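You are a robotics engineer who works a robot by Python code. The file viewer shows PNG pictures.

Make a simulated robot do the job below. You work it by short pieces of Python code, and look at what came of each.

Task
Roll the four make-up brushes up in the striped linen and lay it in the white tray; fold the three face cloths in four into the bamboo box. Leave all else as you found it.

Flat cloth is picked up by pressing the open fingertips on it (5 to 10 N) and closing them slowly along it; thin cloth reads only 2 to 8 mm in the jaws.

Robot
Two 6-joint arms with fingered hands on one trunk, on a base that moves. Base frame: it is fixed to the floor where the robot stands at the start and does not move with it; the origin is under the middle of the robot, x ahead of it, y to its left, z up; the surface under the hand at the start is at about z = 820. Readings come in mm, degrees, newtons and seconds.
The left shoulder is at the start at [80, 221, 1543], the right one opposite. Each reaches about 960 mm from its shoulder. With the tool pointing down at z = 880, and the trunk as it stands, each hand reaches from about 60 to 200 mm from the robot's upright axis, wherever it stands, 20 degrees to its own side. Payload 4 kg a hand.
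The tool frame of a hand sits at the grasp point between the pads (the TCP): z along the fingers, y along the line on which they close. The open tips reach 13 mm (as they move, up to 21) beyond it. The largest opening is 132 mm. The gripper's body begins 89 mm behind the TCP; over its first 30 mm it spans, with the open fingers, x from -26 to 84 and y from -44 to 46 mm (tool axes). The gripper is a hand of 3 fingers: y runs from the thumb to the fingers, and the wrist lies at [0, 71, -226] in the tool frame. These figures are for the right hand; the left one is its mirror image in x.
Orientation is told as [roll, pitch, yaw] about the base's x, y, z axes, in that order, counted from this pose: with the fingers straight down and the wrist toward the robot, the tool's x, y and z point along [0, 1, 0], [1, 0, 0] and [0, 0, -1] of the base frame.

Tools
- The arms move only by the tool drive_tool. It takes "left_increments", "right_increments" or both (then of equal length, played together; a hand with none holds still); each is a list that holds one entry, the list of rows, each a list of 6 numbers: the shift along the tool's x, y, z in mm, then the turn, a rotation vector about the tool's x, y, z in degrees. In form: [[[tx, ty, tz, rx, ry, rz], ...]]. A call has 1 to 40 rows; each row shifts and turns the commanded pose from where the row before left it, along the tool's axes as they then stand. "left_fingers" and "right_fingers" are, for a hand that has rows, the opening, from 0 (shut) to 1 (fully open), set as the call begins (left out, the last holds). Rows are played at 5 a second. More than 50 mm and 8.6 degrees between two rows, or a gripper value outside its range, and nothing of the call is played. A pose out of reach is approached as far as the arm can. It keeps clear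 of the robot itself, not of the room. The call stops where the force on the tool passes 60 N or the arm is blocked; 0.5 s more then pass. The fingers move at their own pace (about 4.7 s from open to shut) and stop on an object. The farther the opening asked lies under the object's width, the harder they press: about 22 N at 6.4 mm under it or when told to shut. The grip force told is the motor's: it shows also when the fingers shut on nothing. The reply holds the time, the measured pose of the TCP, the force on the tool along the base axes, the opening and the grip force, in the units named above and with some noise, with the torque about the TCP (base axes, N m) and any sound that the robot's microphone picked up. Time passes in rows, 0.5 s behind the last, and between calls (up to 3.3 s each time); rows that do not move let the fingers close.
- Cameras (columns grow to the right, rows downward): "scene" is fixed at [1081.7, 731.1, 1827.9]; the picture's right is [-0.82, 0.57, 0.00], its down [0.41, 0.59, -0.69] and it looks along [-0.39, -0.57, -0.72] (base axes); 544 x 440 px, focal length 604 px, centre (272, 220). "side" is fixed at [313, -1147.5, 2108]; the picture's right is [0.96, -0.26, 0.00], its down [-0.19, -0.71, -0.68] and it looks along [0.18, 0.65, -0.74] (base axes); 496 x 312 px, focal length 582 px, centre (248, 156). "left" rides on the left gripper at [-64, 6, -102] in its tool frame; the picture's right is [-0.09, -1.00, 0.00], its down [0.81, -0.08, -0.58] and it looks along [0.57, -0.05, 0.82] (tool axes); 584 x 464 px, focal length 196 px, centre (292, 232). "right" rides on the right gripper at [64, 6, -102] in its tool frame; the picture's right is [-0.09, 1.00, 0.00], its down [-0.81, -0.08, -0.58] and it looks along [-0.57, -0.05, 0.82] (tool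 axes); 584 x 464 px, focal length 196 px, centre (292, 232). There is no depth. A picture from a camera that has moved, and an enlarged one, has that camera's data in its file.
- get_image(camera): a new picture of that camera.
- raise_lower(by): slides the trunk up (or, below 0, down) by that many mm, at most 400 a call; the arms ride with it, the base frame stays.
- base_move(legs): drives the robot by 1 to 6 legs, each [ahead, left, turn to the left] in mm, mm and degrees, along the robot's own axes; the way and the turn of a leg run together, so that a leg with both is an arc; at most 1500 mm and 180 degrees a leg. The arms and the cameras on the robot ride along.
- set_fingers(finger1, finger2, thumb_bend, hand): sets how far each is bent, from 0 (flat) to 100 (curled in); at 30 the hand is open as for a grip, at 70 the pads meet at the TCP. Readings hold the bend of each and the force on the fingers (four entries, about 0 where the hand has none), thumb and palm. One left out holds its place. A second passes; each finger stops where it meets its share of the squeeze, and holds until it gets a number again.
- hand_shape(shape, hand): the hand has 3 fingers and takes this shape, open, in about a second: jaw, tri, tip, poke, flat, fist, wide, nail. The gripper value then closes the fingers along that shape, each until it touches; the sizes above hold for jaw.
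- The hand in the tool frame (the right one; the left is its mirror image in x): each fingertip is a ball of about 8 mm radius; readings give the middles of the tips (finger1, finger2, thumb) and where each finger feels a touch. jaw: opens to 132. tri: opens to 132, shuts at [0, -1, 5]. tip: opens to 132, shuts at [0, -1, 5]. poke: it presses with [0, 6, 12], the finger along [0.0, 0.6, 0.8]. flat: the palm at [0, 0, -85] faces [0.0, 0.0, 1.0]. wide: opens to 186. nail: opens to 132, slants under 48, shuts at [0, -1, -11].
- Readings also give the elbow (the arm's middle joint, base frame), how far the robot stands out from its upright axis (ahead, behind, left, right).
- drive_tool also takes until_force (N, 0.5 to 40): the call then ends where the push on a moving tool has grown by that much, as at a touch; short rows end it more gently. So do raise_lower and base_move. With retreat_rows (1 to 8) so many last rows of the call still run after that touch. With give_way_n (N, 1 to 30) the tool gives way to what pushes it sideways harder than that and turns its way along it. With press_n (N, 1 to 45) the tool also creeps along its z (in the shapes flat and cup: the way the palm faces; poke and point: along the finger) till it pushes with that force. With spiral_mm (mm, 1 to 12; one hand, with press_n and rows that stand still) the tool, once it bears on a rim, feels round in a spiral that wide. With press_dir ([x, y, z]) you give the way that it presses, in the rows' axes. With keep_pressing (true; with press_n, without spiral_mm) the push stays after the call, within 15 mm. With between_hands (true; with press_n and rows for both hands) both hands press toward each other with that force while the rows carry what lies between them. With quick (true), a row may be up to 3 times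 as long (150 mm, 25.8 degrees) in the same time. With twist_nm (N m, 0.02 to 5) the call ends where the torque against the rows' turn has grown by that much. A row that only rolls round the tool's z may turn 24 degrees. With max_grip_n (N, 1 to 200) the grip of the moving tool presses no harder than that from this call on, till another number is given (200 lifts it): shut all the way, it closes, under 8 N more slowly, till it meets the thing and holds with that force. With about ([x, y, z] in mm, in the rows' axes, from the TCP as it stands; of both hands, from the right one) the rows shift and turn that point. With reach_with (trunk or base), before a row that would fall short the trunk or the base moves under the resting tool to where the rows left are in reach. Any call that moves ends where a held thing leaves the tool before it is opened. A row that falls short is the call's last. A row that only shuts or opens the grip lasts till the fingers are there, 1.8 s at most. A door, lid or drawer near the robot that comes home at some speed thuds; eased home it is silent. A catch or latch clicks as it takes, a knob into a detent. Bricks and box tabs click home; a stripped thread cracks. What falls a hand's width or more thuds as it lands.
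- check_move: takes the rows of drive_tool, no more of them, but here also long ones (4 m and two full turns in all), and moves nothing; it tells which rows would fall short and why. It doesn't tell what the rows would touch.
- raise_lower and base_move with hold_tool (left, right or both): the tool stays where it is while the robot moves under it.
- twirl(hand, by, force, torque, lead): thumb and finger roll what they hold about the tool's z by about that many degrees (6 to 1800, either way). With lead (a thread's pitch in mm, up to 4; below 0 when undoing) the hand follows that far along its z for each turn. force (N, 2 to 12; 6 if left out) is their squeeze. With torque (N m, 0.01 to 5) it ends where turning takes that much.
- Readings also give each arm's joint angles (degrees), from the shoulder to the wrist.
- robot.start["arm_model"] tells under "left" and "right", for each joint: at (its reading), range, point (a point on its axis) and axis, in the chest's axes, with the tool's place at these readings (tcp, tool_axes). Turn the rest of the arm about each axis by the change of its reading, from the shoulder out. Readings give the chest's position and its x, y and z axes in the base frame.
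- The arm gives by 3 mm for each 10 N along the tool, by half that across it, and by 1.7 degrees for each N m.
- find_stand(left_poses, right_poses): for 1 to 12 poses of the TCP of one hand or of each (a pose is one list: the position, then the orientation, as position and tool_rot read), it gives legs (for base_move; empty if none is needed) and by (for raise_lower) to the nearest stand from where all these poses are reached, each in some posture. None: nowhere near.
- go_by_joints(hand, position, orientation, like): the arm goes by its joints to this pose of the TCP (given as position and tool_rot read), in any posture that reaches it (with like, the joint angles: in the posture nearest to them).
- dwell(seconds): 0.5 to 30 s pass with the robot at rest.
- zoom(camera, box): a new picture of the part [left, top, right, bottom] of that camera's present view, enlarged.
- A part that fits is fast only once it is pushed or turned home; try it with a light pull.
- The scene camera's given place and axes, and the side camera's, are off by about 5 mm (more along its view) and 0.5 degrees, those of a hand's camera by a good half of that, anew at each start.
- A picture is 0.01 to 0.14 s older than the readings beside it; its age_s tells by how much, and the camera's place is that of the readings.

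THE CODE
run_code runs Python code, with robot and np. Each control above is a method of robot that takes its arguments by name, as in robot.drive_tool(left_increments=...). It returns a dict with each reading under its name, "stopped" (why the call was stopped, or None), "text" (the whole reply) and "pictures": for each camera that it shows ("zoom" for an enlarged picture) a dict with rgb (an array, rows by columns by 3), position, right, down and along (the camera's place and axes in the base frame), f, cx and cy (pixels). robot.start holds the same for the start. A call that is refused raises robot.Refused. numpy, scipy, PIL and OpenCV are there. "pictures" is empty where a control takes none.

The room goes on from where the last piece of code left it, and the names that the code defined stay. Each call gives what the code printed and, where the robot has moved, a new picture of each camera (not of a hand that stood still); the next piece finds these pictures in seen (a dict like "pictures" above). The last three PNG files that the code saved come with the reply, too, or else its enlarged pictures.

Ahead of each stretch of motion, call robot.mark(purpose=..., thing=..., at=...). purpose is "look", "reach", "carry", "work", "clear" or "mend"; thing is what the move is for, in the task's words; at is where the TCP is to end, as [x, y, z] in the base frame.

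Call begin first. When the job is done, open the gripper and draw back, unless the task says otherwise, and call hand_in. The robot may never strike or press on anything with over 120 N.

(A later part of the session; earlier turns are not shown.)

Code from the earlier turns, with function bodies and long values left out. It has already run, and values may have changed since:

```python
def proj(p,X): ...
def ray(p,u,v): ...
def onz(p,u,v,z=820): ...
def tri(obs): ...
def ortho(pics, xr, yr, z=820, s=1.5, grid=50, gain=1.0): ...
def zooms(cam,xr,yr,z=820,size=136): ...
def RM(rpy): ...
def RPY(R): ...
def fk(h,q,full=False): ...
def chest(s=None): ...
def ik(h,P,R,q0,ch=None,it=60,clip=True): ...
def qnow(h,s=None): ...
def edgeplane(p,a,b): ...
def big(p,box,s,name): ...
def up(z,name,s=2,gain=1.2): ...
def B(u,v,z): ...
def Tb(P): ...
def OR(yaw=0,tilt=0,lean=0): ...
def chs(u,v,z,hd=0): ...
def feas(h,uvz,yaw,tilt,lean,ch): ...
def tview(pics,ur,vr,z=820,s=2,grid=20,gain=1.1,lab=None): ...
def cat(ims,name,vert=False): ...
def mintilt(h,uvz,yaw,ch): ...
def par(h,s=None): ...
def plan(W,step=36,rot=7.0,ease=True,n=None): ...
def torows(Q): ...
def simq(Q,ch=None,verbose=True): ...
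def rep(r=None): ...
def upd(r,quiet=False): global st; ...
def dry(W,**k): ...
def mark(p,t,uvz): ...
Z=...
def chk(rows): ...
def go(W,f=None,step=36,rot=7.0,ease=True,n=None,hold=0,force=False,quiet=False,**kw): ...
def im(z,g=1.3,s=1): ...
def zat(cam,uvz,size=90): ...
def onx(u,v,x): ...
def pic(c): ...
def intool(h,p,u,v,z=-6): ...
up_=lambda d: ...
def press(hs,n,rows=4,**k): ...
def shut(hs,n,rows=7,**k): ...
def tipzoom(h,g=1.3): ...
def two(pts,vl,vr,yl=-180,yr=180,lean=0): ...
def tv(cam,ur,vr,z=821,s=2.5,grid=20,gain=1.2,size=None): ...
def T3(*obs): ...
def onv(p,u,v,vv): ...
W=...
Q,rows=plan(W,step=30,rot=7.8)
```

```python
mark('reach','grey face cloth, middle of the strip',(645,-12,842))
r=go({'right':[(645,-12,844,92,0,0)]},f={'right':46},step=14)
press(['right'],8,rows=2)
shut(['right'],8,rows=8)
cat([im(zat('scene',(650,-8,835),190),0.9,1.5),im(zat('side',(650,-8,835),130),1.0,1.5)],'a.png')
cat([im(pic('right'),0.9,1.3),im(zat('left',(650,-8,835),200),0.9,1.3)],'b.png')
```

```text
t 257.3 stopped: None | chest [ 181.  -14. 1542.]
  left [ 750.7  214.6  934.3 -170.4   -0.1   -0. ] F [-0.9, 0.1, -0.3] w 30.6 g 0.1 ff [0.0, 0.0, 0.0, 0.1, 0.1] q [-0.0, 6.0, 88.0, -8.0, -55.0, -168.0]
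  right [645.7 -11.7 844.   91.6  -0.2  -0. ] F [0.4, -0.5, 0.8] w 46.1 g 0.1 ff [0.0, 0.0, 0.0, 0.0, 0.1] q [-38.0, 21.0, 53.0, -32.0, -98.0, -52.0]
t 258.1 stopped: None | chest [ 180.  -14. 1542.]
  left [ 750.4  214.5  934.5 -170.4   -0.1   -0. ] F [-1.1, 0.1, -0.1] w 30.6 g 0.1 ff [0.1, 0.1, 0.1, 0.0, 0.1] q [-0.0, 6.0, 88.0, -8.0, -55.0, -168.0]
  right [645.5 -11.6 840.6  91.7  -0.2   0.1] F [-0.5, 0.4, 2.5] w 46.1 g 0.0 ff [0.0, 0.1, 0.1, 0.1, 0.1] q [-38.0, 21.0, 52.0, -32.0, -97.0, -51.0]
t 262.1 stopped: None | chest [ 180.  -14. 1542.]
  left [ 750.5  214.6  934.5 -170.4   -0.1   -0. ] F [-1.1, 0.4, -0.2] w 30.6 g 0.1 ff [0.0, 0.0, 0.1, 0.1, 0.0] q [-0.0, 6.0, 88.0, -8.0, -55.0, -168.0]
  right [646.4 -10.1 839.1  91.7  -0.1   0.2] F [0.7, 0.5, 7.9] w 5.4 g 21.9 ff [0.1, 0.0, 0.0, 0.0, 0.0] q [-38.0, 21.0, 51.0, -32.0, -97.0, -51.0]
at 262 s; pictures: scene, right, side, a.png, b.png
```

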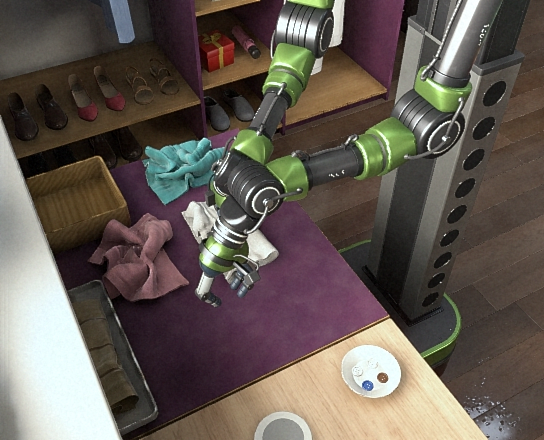

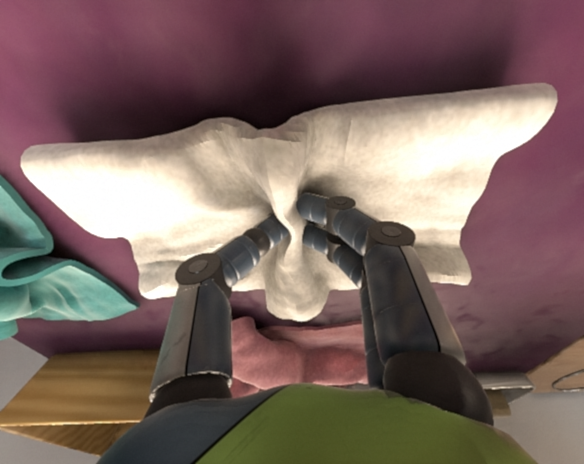

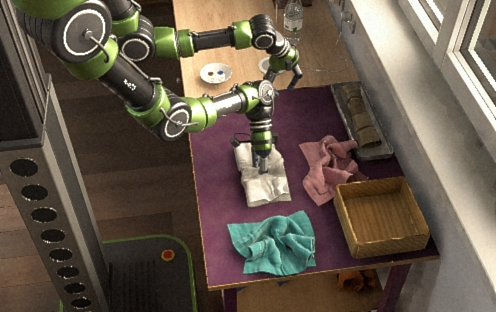

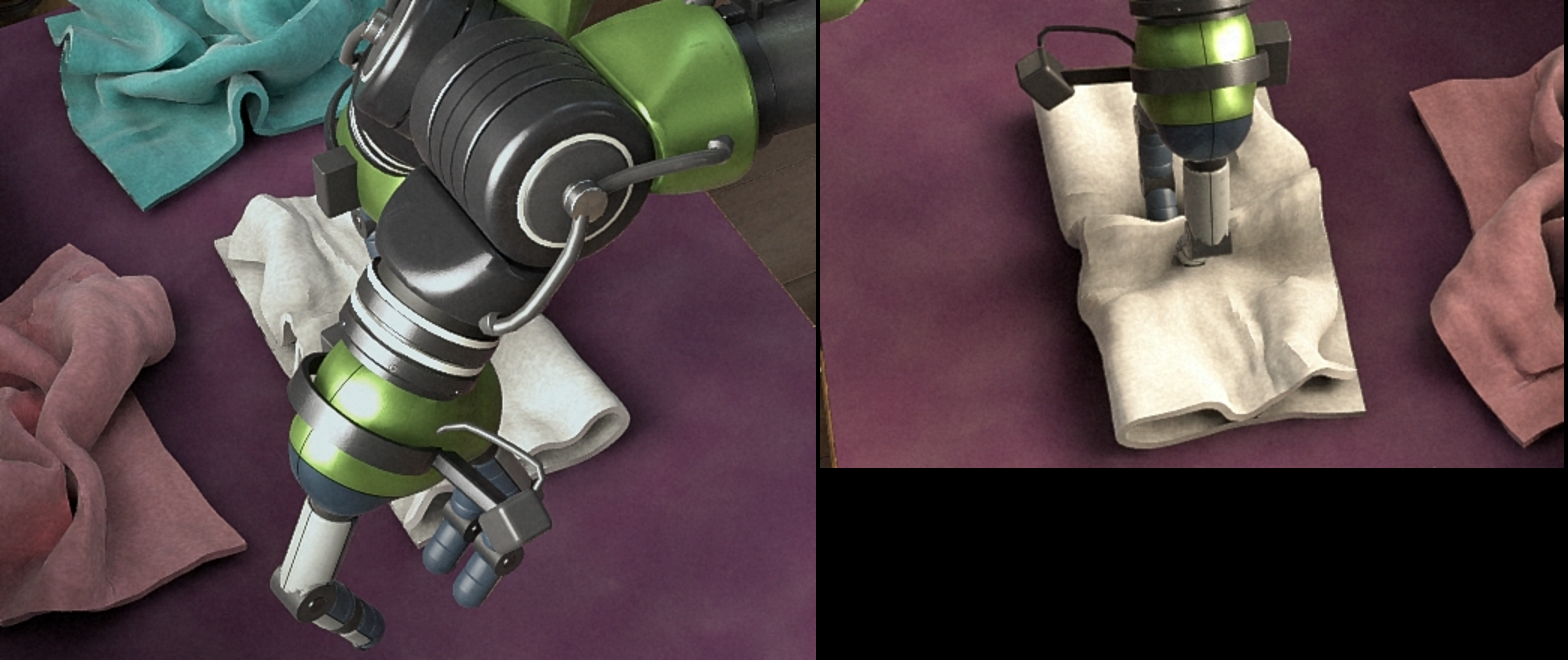

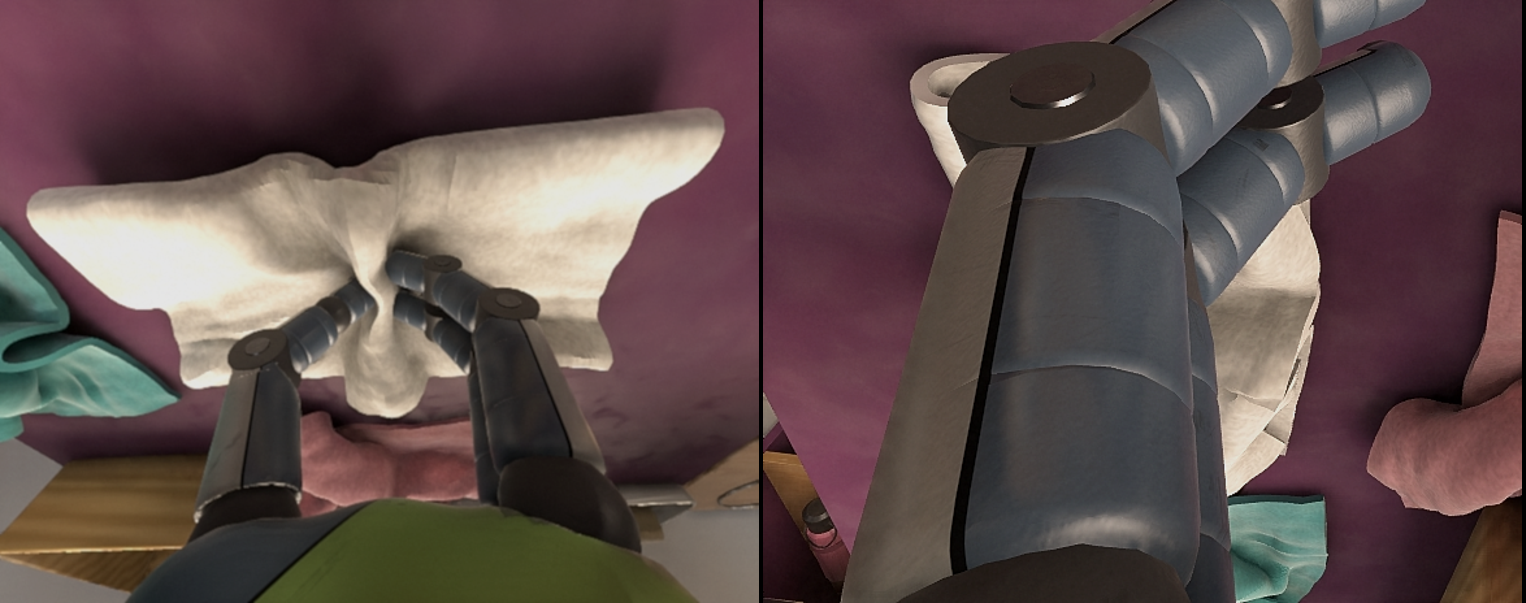

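```python
W={'right':[(646,-11,885,93,0,0),(650,-18,940,106,3,0),(675,-50,1010,135,3,0)]}
Q,rows=plan(W,step=20)
print(chk(rows)[:200])
if simq(Q):
    mark('work','grey face cloth: second fold',(675,-50,1010))
    r=go(W,step=20)
    cat([im(zat('scene',(675,-50,930),190),0.9,1.5),im(zat('side',(675,-50,930),130),1.0,1.5)],'a.png')
    cat([im(pic('right'),0.9,1.3),im(zat('left',(675,-50,930),260),0.9,1.3)],'b.png')
```

```text
every row is in reach
right fingertips at the last pose, as now bent (base frame): [[650.0, -125.0, 1002.0], [668.0, -110.0, 1002.0], [671.0, -133.0, 1005.0]]
right 11 rows; margins [ 69.  74.  49. 122.   9.  64.] err 0.0 end [ -33.    8.   98.  -41.  -92. -108.] maxstep 8.0
t 264.9 stopped: None | chest [ 181.  -14. 1542.]
  left [ 750.6  214.3  934.5 -170.4   -0.1   -0. ] F [-0.7, 0.3, -0.2] w 30.6 g 0.0 ff [0.0, 0.0, 0.1, 0.0, 0.0] q [-0.0, 6.0, 88.0, -8.0, -55.0, -168.0]
  right [ 674.1  -51.4 1007.4  135.1    3.     0. ] F [0.2, -0.5, 0.0] w 5.4 g 21.8 ff [0.0, 0.1, 0.0, 0.1, 0.1] q [-34.0, 7.0, 99.0, -41.0, -92.0, -108.0]
at 267 s; pictures: scene, right, side, a.png, b.png
```

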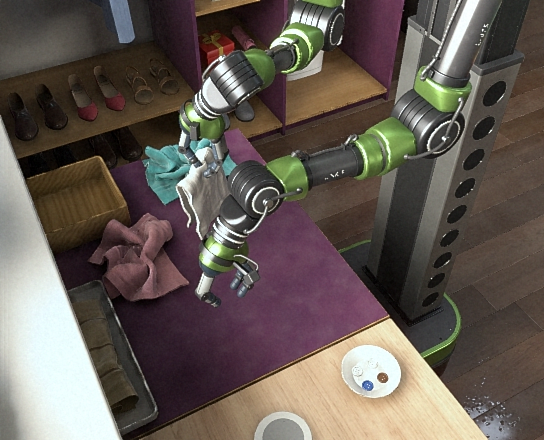

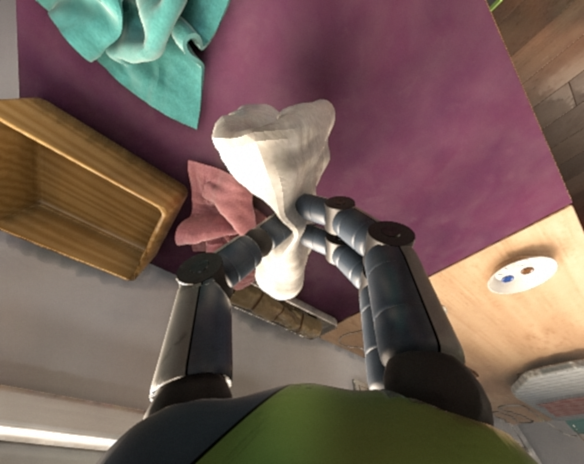

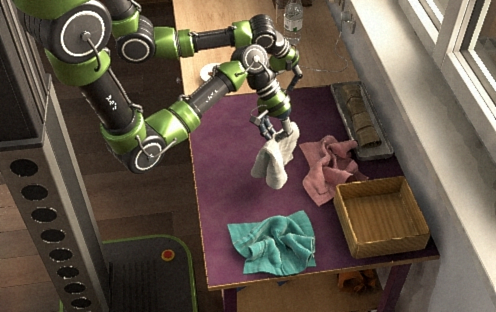

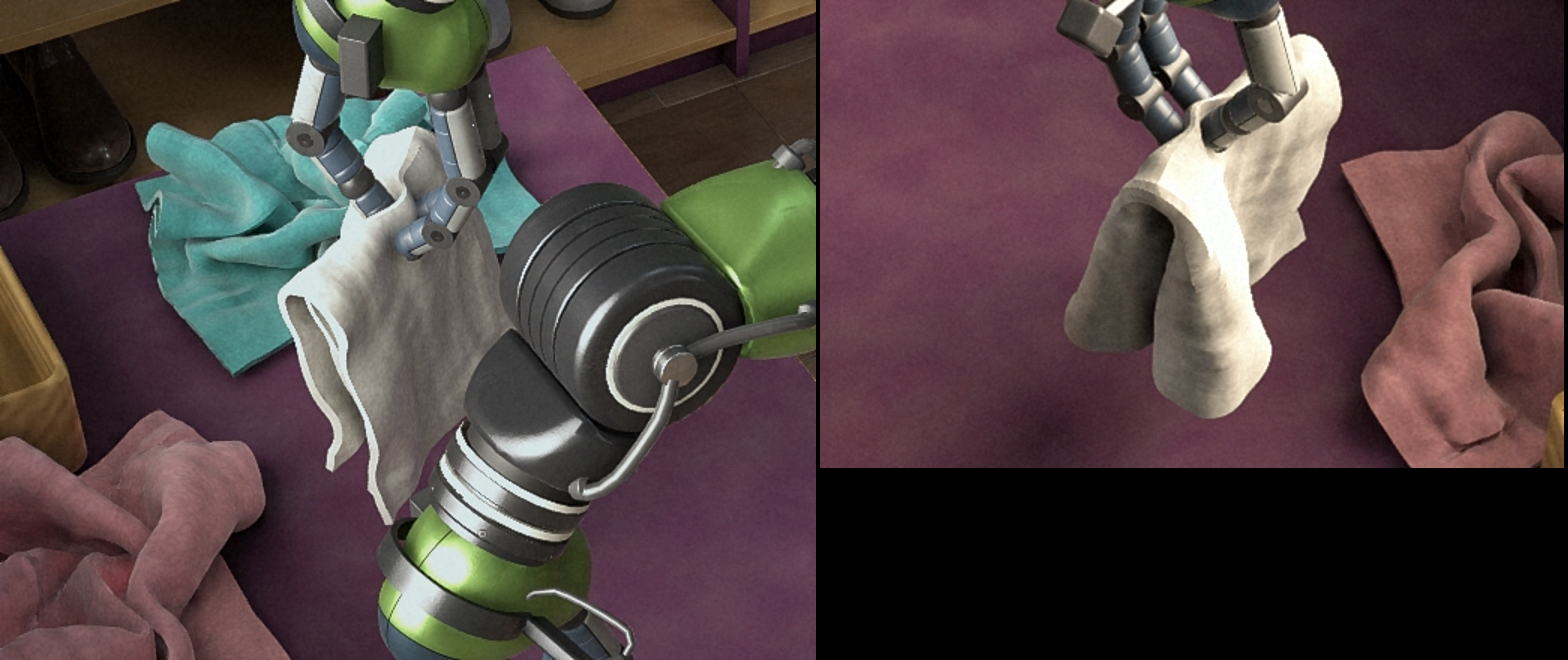

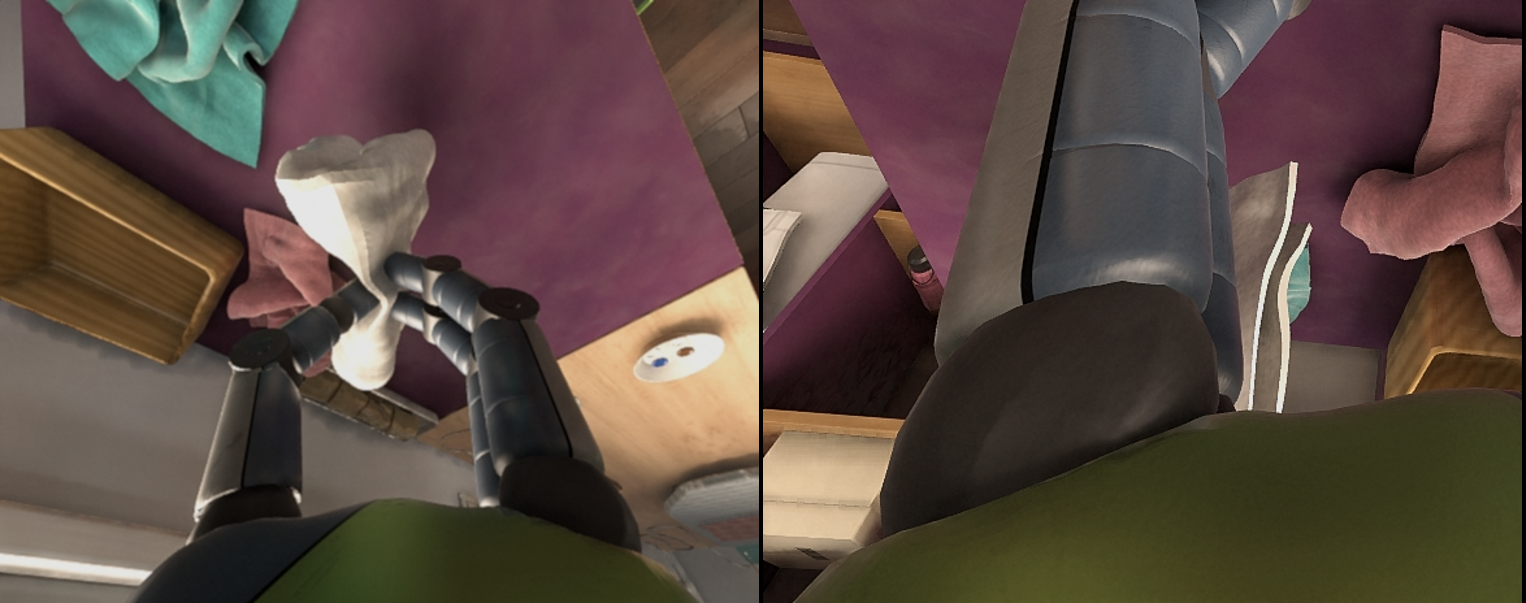

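```python
cat([im(zat('scene',(690,-30,930),95),1.0,1.5),im(zat('side',(675,-50,930),84),1.1,1.5)],'a.png')
cat([tv('scene',(800,1060),(-370,-110),z=891,s=2.6,gain=1.5),tv('side',(800,1060),(-370,-110),z=891,s=2.6,gain=1.5)],'b.png')
for zc in (1440,1400,1370):
  ch=chs(176,-14,zc)
  print(zc,[(p,bool(feas('right',p[:3],p[3],p[4],0,ch)[0])) for p in [(770,-238,1030,168,5),(850,-238,990,168,15),(940,-238,910,168,25),(995,-238,852,168,25),(995,-238,852,168,32)]])
```

```text
1440 [((770, -238, 1030, 168, 5), True), ((850, -238, 990, 168, 15), True), ((940, -238, 910, 168, 25), True), ((995, -238, 852, 168, 25), True), ((995, -238, 852, 168, 32), True)]
1400 [((770, -238, 1030, 168, 5), True), ((850, -238, 990, 168, 15), True), ((940, -238, 910, 168, 25), True), ((995, -238, 852, 168, 25), True), ((995, -238, 852, 168, 32), True)]
1370 [((770, -238, 1030, 168, 5), True), ((850, -238, 990, 168, 15), True), ((940, -238, 910, 168, 25), True), ((995, -238, 852, 168, 25), True), ((995, -238, 852, 168, 32), True)]
at 267 s; pictures: a.png, b.png
```

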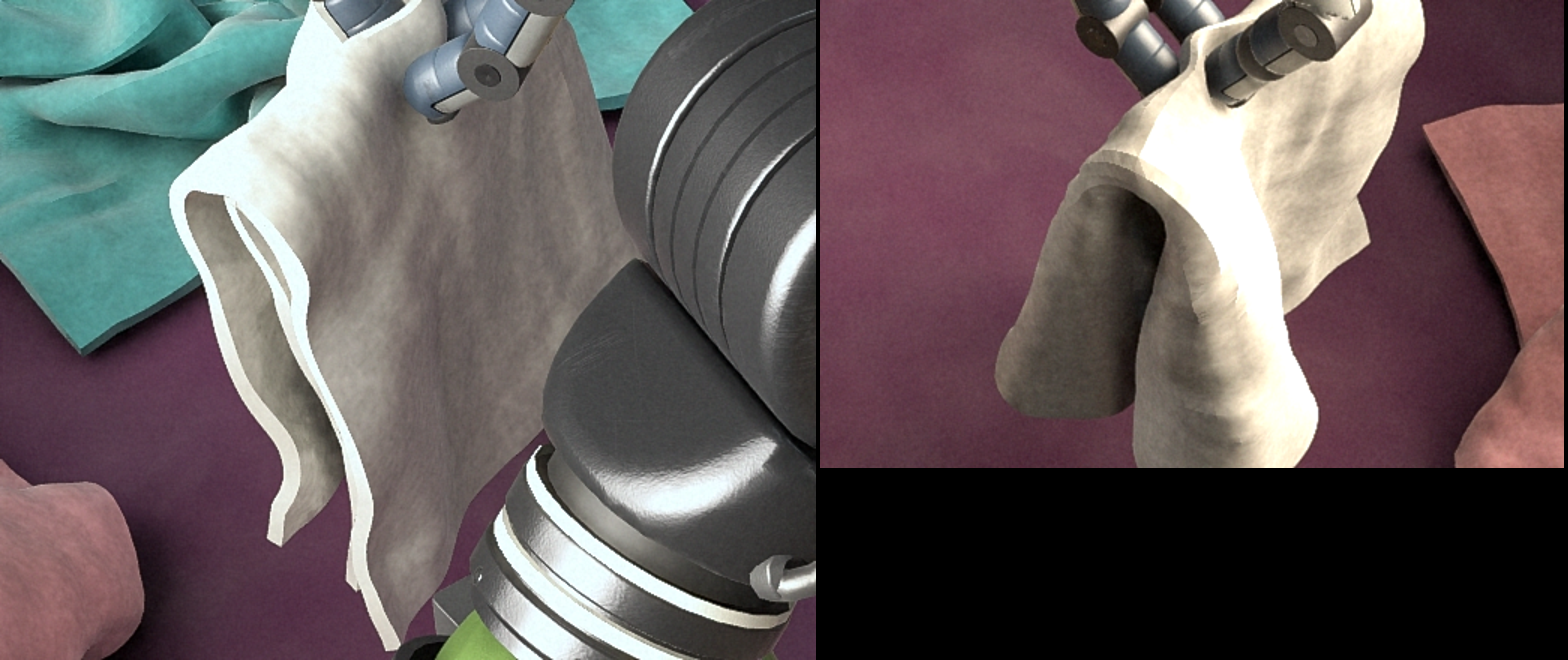

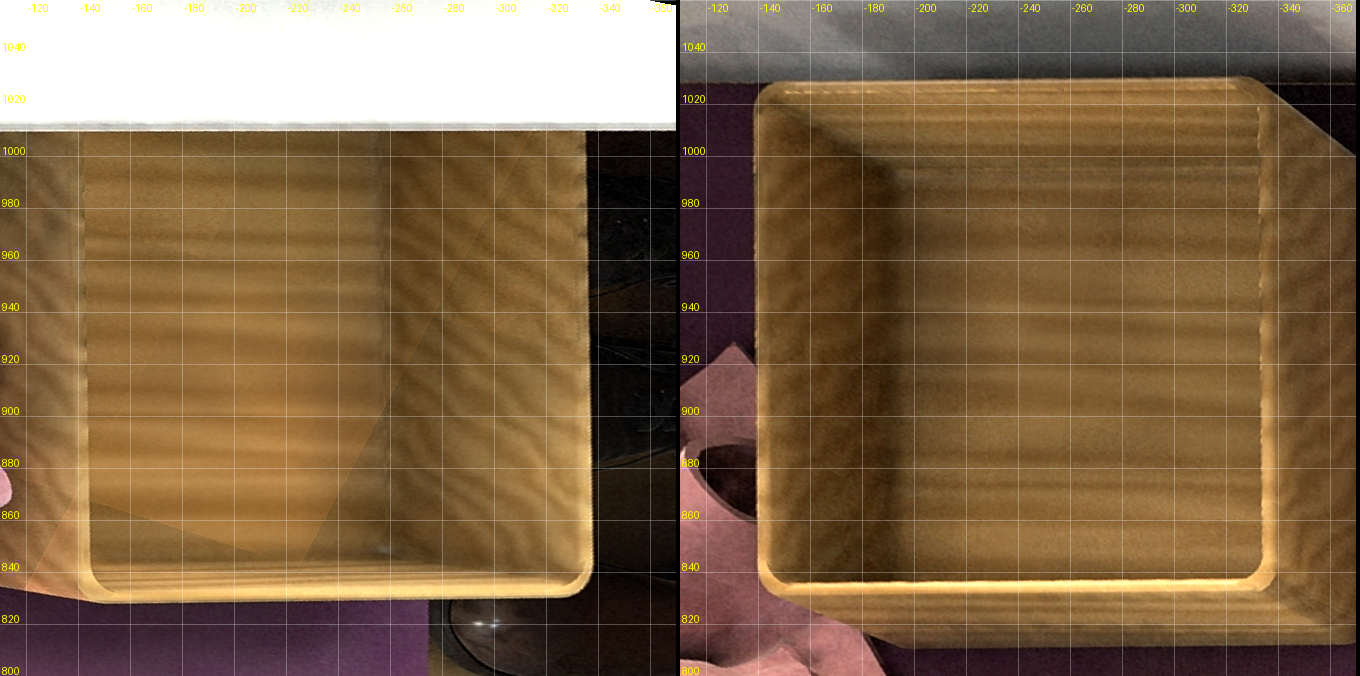

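```python
cat([tv('scene',(730,970),(-180,110),z=824,s=2.65,gain=1.7),tv('side',(730,970),(-180,110),z=824,s=2.65,gain=1.6)],'a.png')
cat([im(zat('scene',(850,-35,830),130),1.7,1.5),im(zat('side',(850,-35,830),110),1.6,1.5)],'b.png')
cat([im(zat('left',(850,-35,830),190),1.7,1.3),im(zat('right',(850,-35,830),170),1.7,1.3)],'c.png')
```

```text
at 267 s; pictures: a.png, b.png, c.png
```

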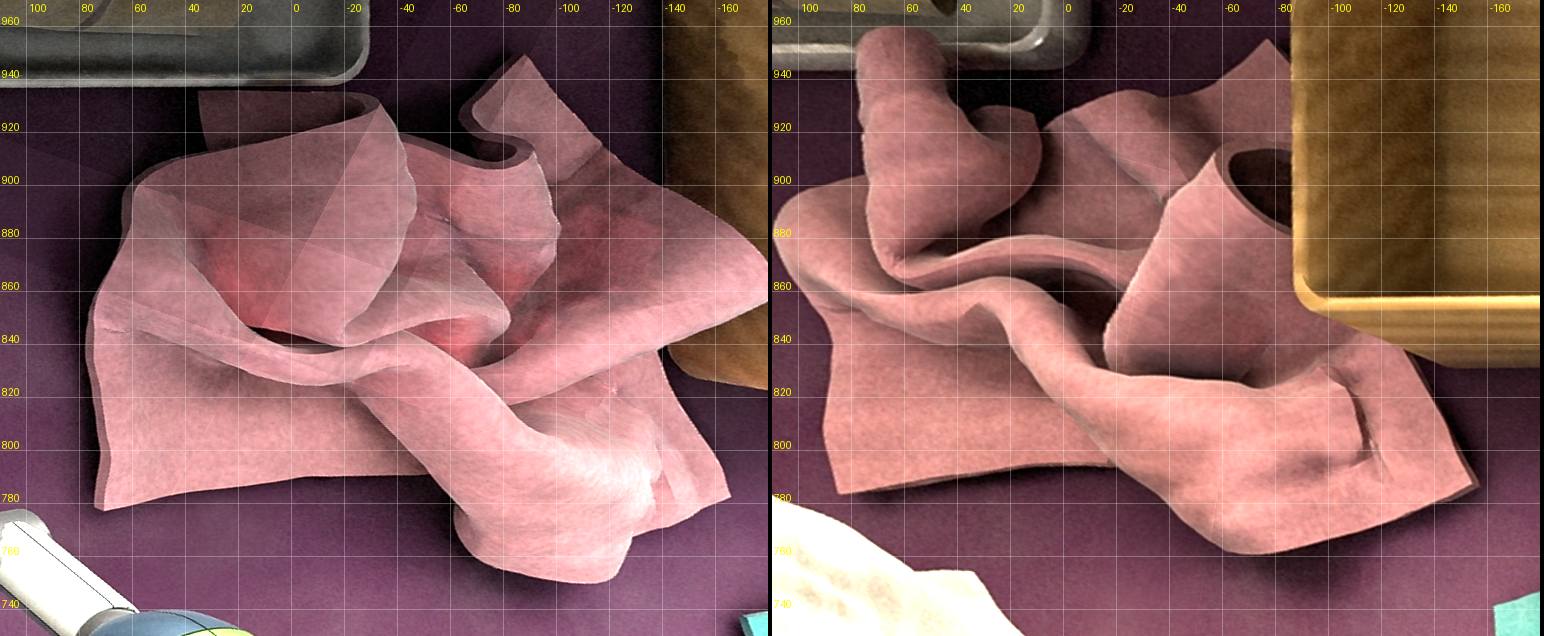

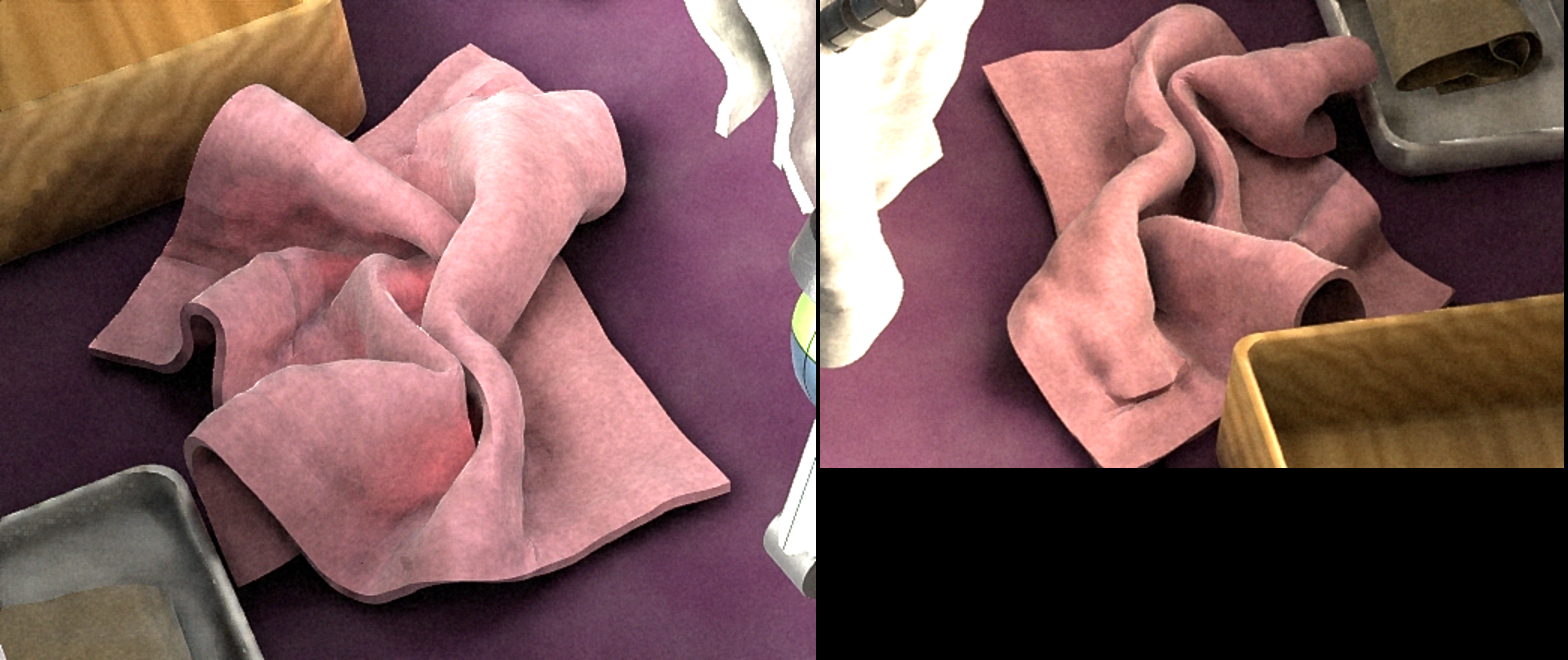

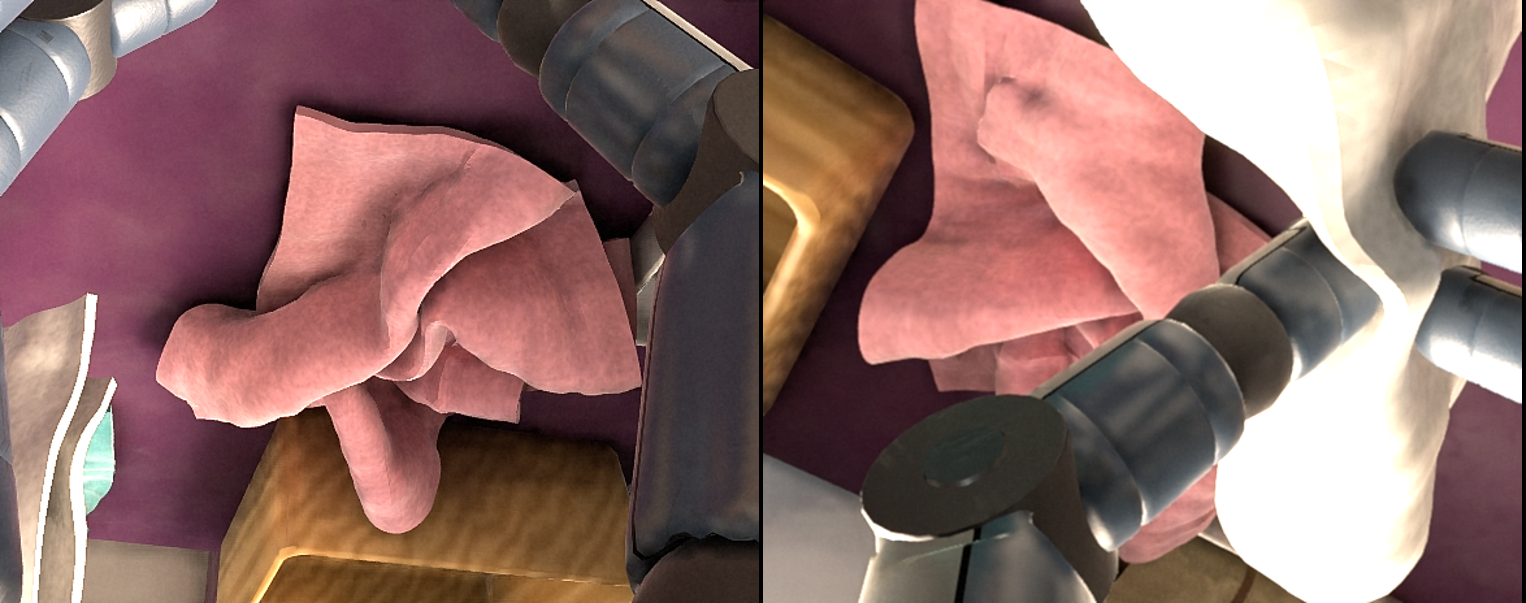

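```python
mark('carry','folded grey face cloth into the bamboo box',(880,-246,965))
upd(robot.raise_lower(by=-100,hold_tool='both'))
W={'right':[(715,-145,1028,153,3,0),(760,-228,1022,166,5,0),(810,-243,988,169,8,0),(880,-246,966,170,10,0)]}
Q,rows=plan(W,step=26)
print(chk(rows)[:200])
if simq(Q):
    r=go(W,step=26)
    cat([im(zat('scene',(870,-240,900),170),1.2,1.5),im(zat('side',(870,-240,900),140),1.2,1.5)],'a.png')
```

```text
t 268.8 stopped: None | chest [ 181.  -14. 1442.]
  left [ 750.6  214.2  935.4 -170.4   -0.     0. ] F [-1.0, 0.3, -0.4] w 30.6 g 0.0 ff [0.0, 0.1, 0.0, 0.1, 0.0] q [-0.0, 8.0, 103.0, -7.0, -71.0, -170.0]
  right [ 673.9  -51.4 1008.   135.1    3.     0. ] F [0.2, -0.1, -0.2] w 5.4 g 21.8 ff [0.0, 0.0, 0.1, 0.0, 0.0] q [-34.0, 12.0, 110.0, -42.0, -105.0, -118.0]
every row is in reach
right fingertips at the last pose, as now bent (base frame): [[837.0, -350.0, 959.0], [843.0, -327.0, 960.0], [858.0, -344.0, 965.0]]
right 15 rows; margins [ 75.  76.  32. 123.  12.   4.] err 0.0 end [  -0.   23.   84.   -8.  -58. -168.] maxstep 6.0
t 272.4 stopped: None | chest [ 181.  -15. 1442.]
  left [ 750.4  213.7  934.9 -170.4   -0.1   -0. ] F [-0.8, 0.3, -0.6] w 30.6 g 0.0 ff [0.0, 0.0, 0.0, 0.0, 0.0] q [-0.0, 8.0, 103.0, -7.0, -71.0, -170.0]
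  right [ 880.4 -246.6  965.4  170.     9.9   -0. ] F [-0.4, -1.0, 0.1] w 5.4 g 21.5 ff [0.1, 0.0, 0.0, 0.0, 0.0] q [-0.0, 22.0, 86.0, -8.0, -58.0, -168.0]
at 273 s; pictures: scene, right, side, a.png
```

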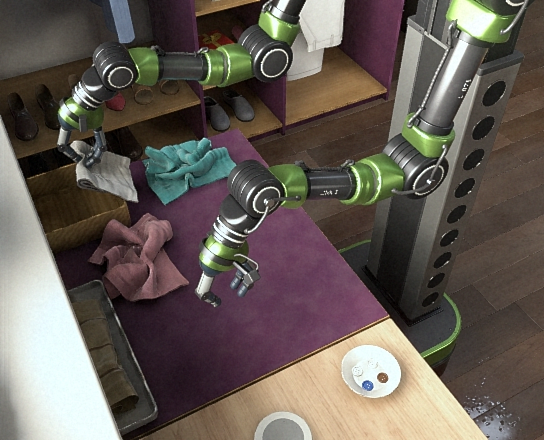

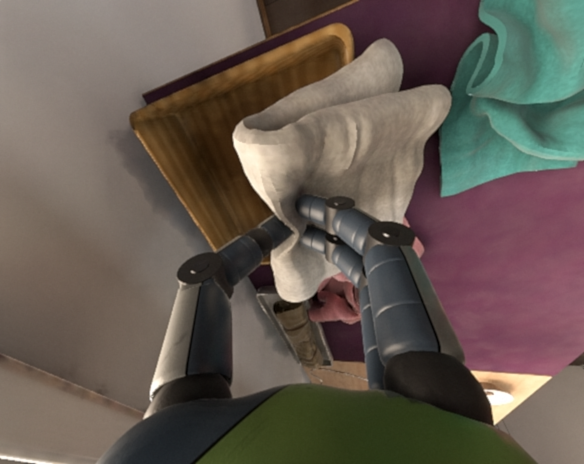

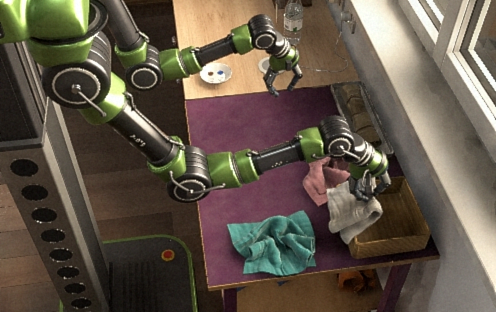

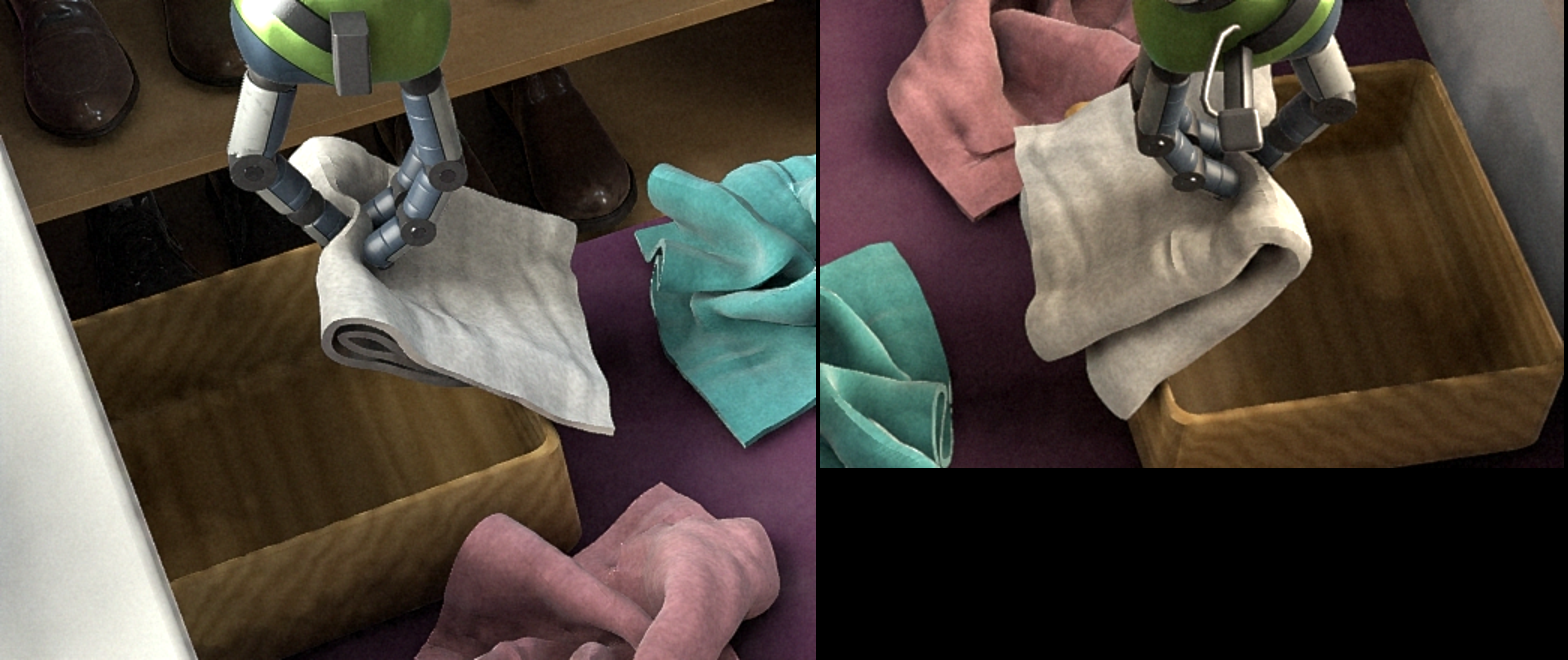

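```python
W={'right':[(935,-247,944,170,12,0),(970,-248,918,170,15,0),(975,-248,885,170,16,0)]}
mark('carry','folded grey face cloth into the bamboo box',(975,-248,885))
r=go(W,step=16)
cat([im(zat('scene',(920,-240,870),150),1.5,1.5),im(zat('side',(920,-240,870),120),1.5,1.5)],'a.png')
im(pic('right'),1.4,1.5).save('b.png')
```

```text
t 275.9 stopped: None | chest [ 182.  -15. 1442.]
  left [ 750.5  213.7  934.8 -170.4   -0.1   -0. ] F [-1.1, 0.4, -0.6] w 30.6 g 0.1 ff [0.0, 0.0, 0.0, 0.1, 0.0] q [-0.0, 7.0, 103.0, -7.0, -71.0, -170.0]
  right [ 975.2 -247.2  886.   170.    16.    -0.2] F [-0.3, -1.6, 0.9] w 5.4 g 22.4 ff [0.1, 0.0, 0.1, 0.0, 0.0] q [-0.0, 36.0, 48.0, -14.0, -29.0, -160.0]
at 276 s; pictures: scene, right, side, a.png, b.png
```

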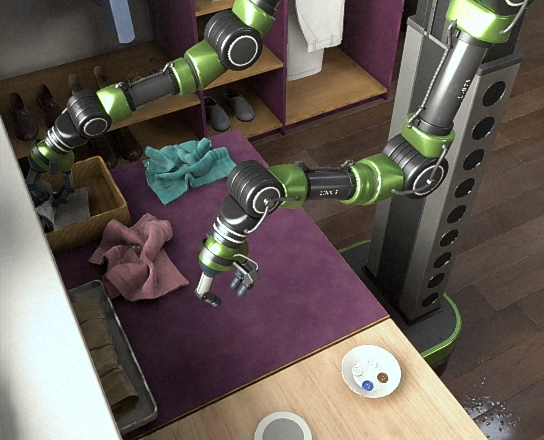

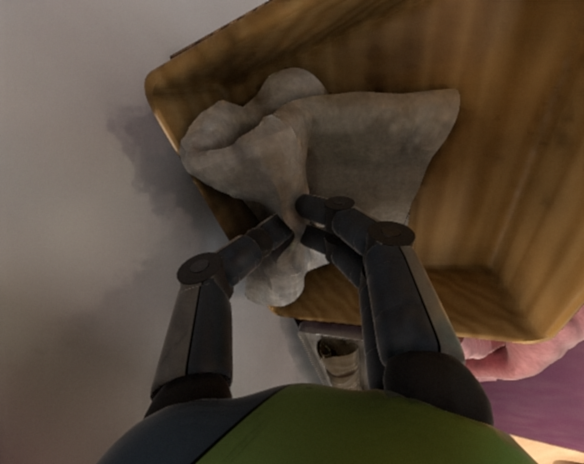

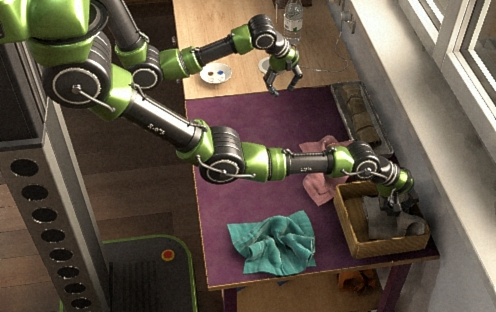

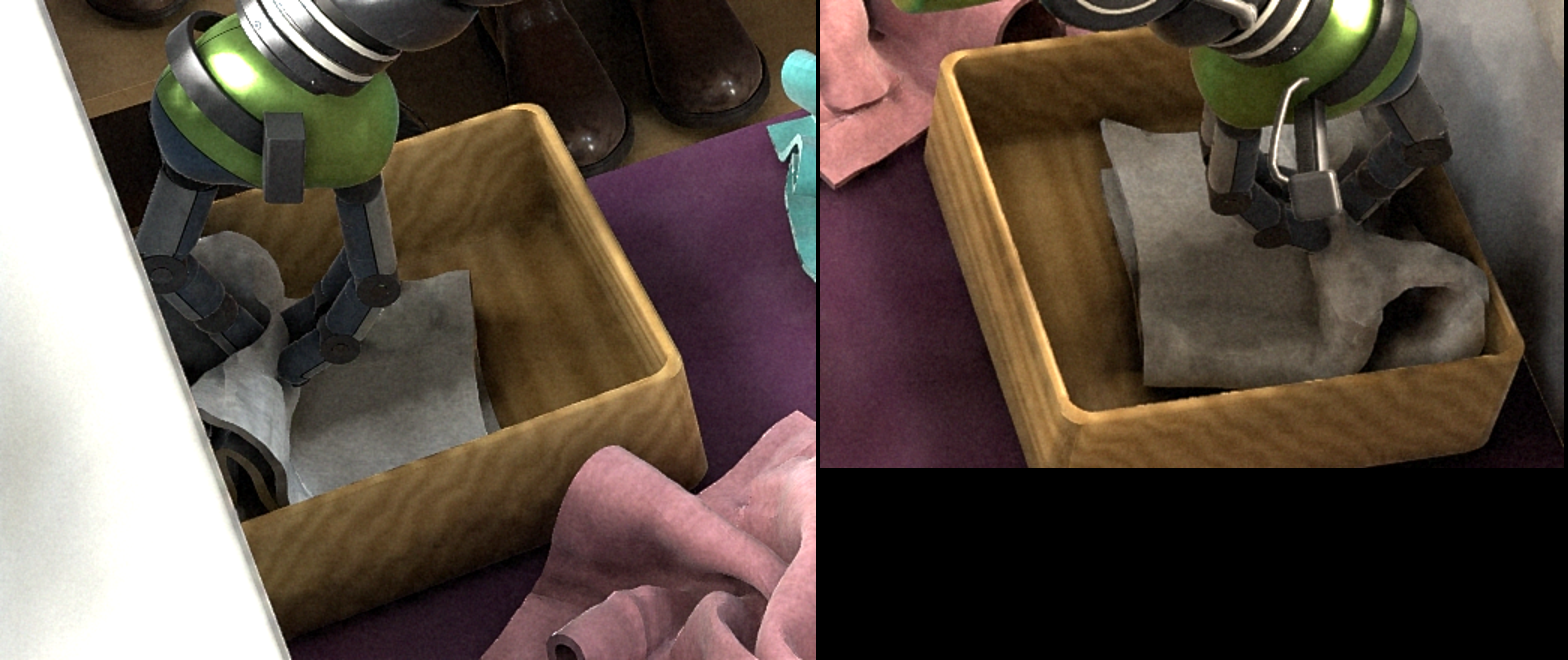

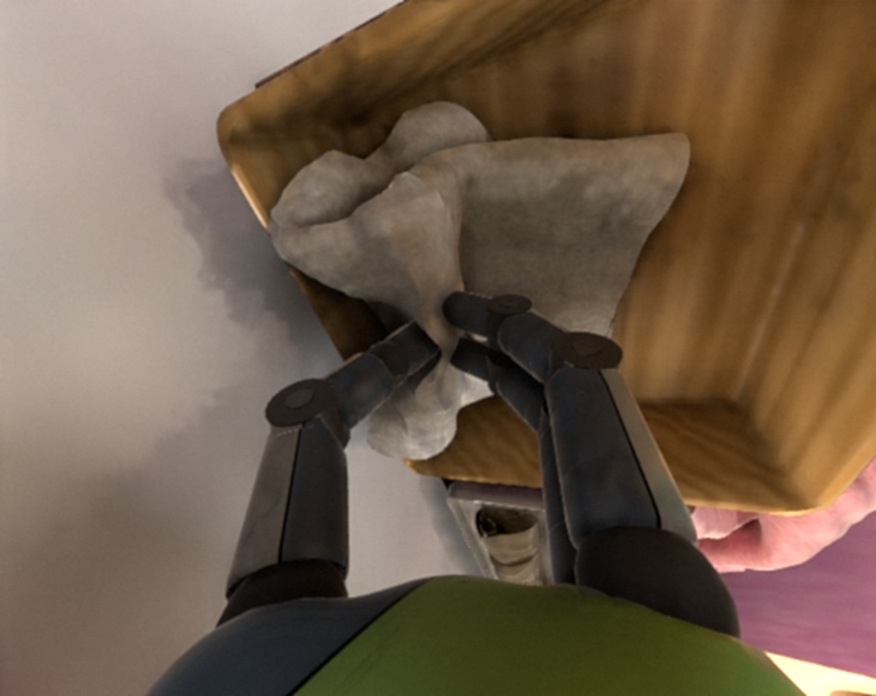

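```python
cat([tv('right',(820,1040),(-350,-130),z=830,s=3,gain=1.8),tv('side',(820,1040),(-350,-130),z=832,s=3,gain=1.9)],'a.png')
cat([im(zat('side',(975,-270,860),70),2.0,1.5),im(zat('scene',(975,-200,860),80),2.0,1.5)],'b.png')
```

```text
at 276 s; pictures: a.png, b.png
```

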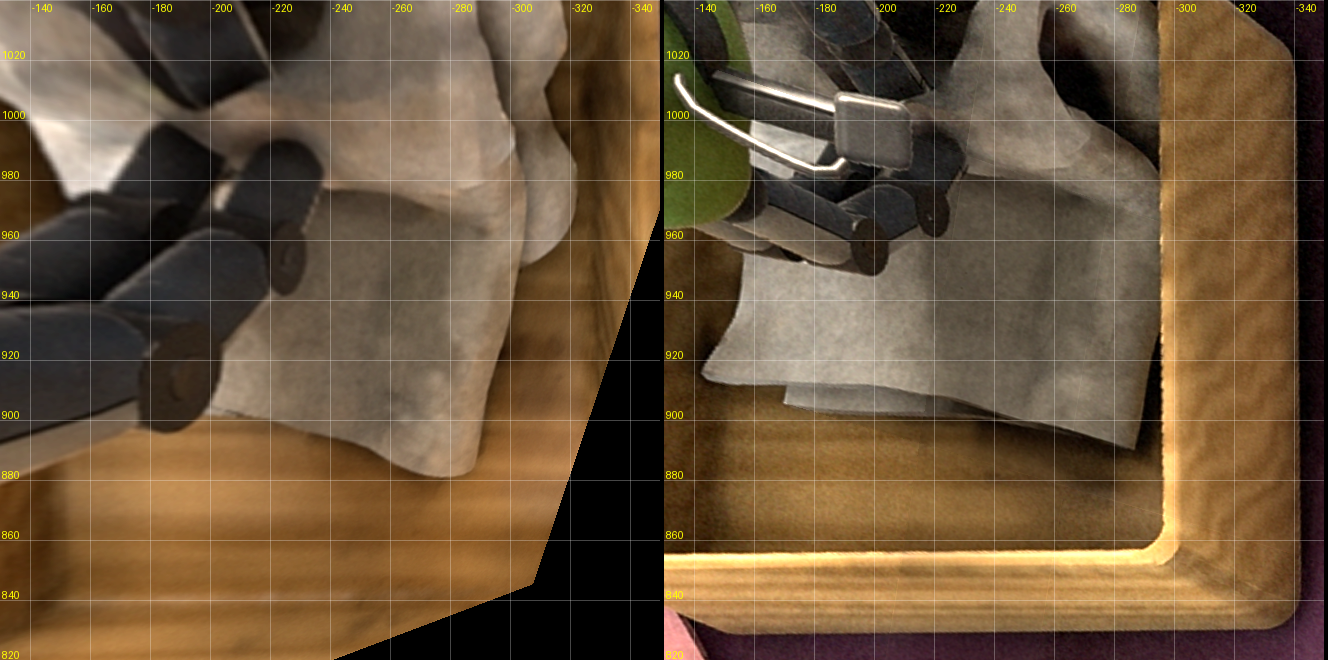

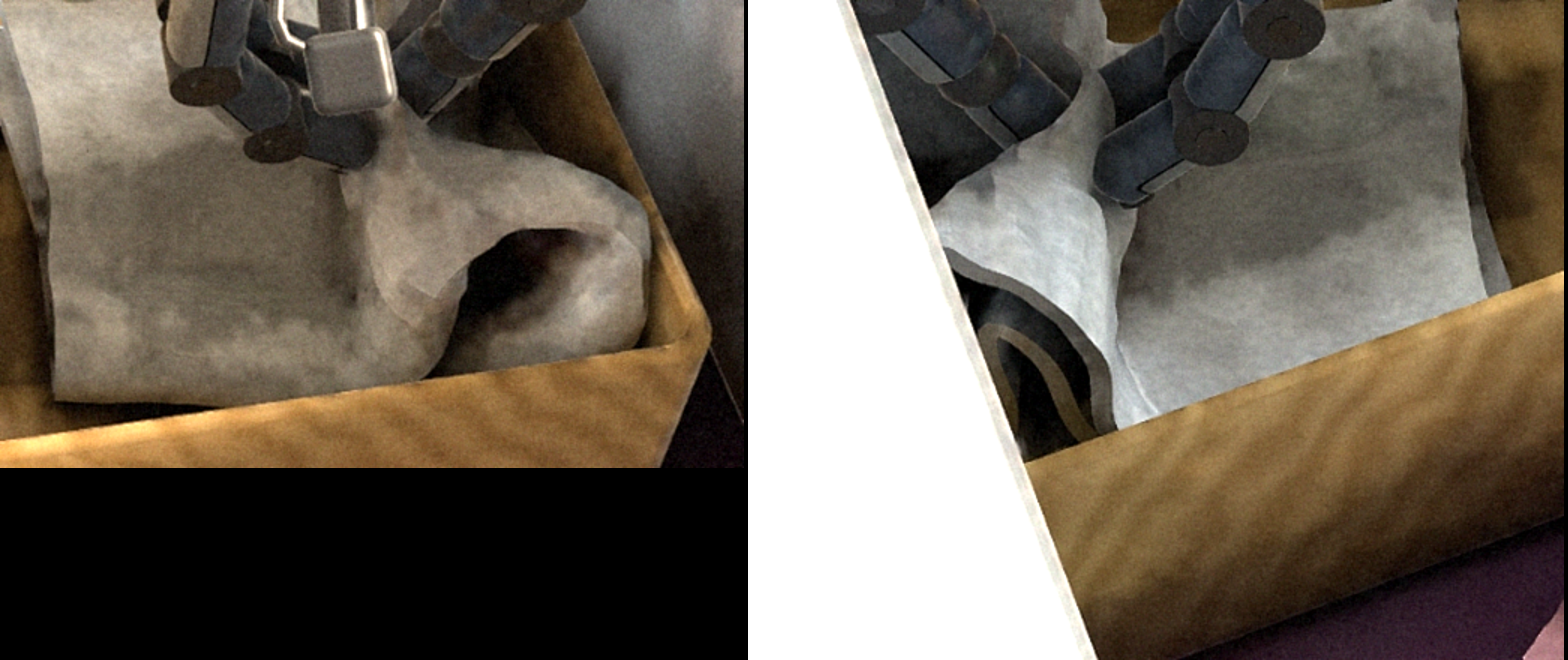

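```python
mark('clear','folded grey face cloth in the bamboo box',(975,-247,882))
r=go({'right':[(975,-247.5,882,170,16,0)]},f={'right':38},n=5,ease=False)
cat([im(zat('side',(950,-250,860),100),1.9,1.5),im(zat('scene',(950,-220,860),120),1.9,1.5)],'b.png')
im(pic('right'),1.5,1.5).save('a.png')
```

```text
t 277.9 stopped: None | chest [ 182.  -15. 1442.]
  left [ 750.5  213.8  934.8 -170.4   -0.1   -0. ] F [-1.0, 0.2, -0.7] w 30.6 g 0.0 ff [0.1, 0.0, 0.1, 0.1, 0.0] q [-0.0, 7.0, 103.0, -7.0, -71.0, -170.0]
  right [ 975.2 -247.5  881.4  170.1   16.1   -0.1] F [0.3, -1.4, 0.4] w 39.6 g 0.1 ff [0.0, 0.0, 0.1, 0.0, 0.0] q [-0.0, 36.0, 46.0, -14.0, -28.0, -160.0]
at 278 s; pictures: scene, right, side, b.png, a.png
```

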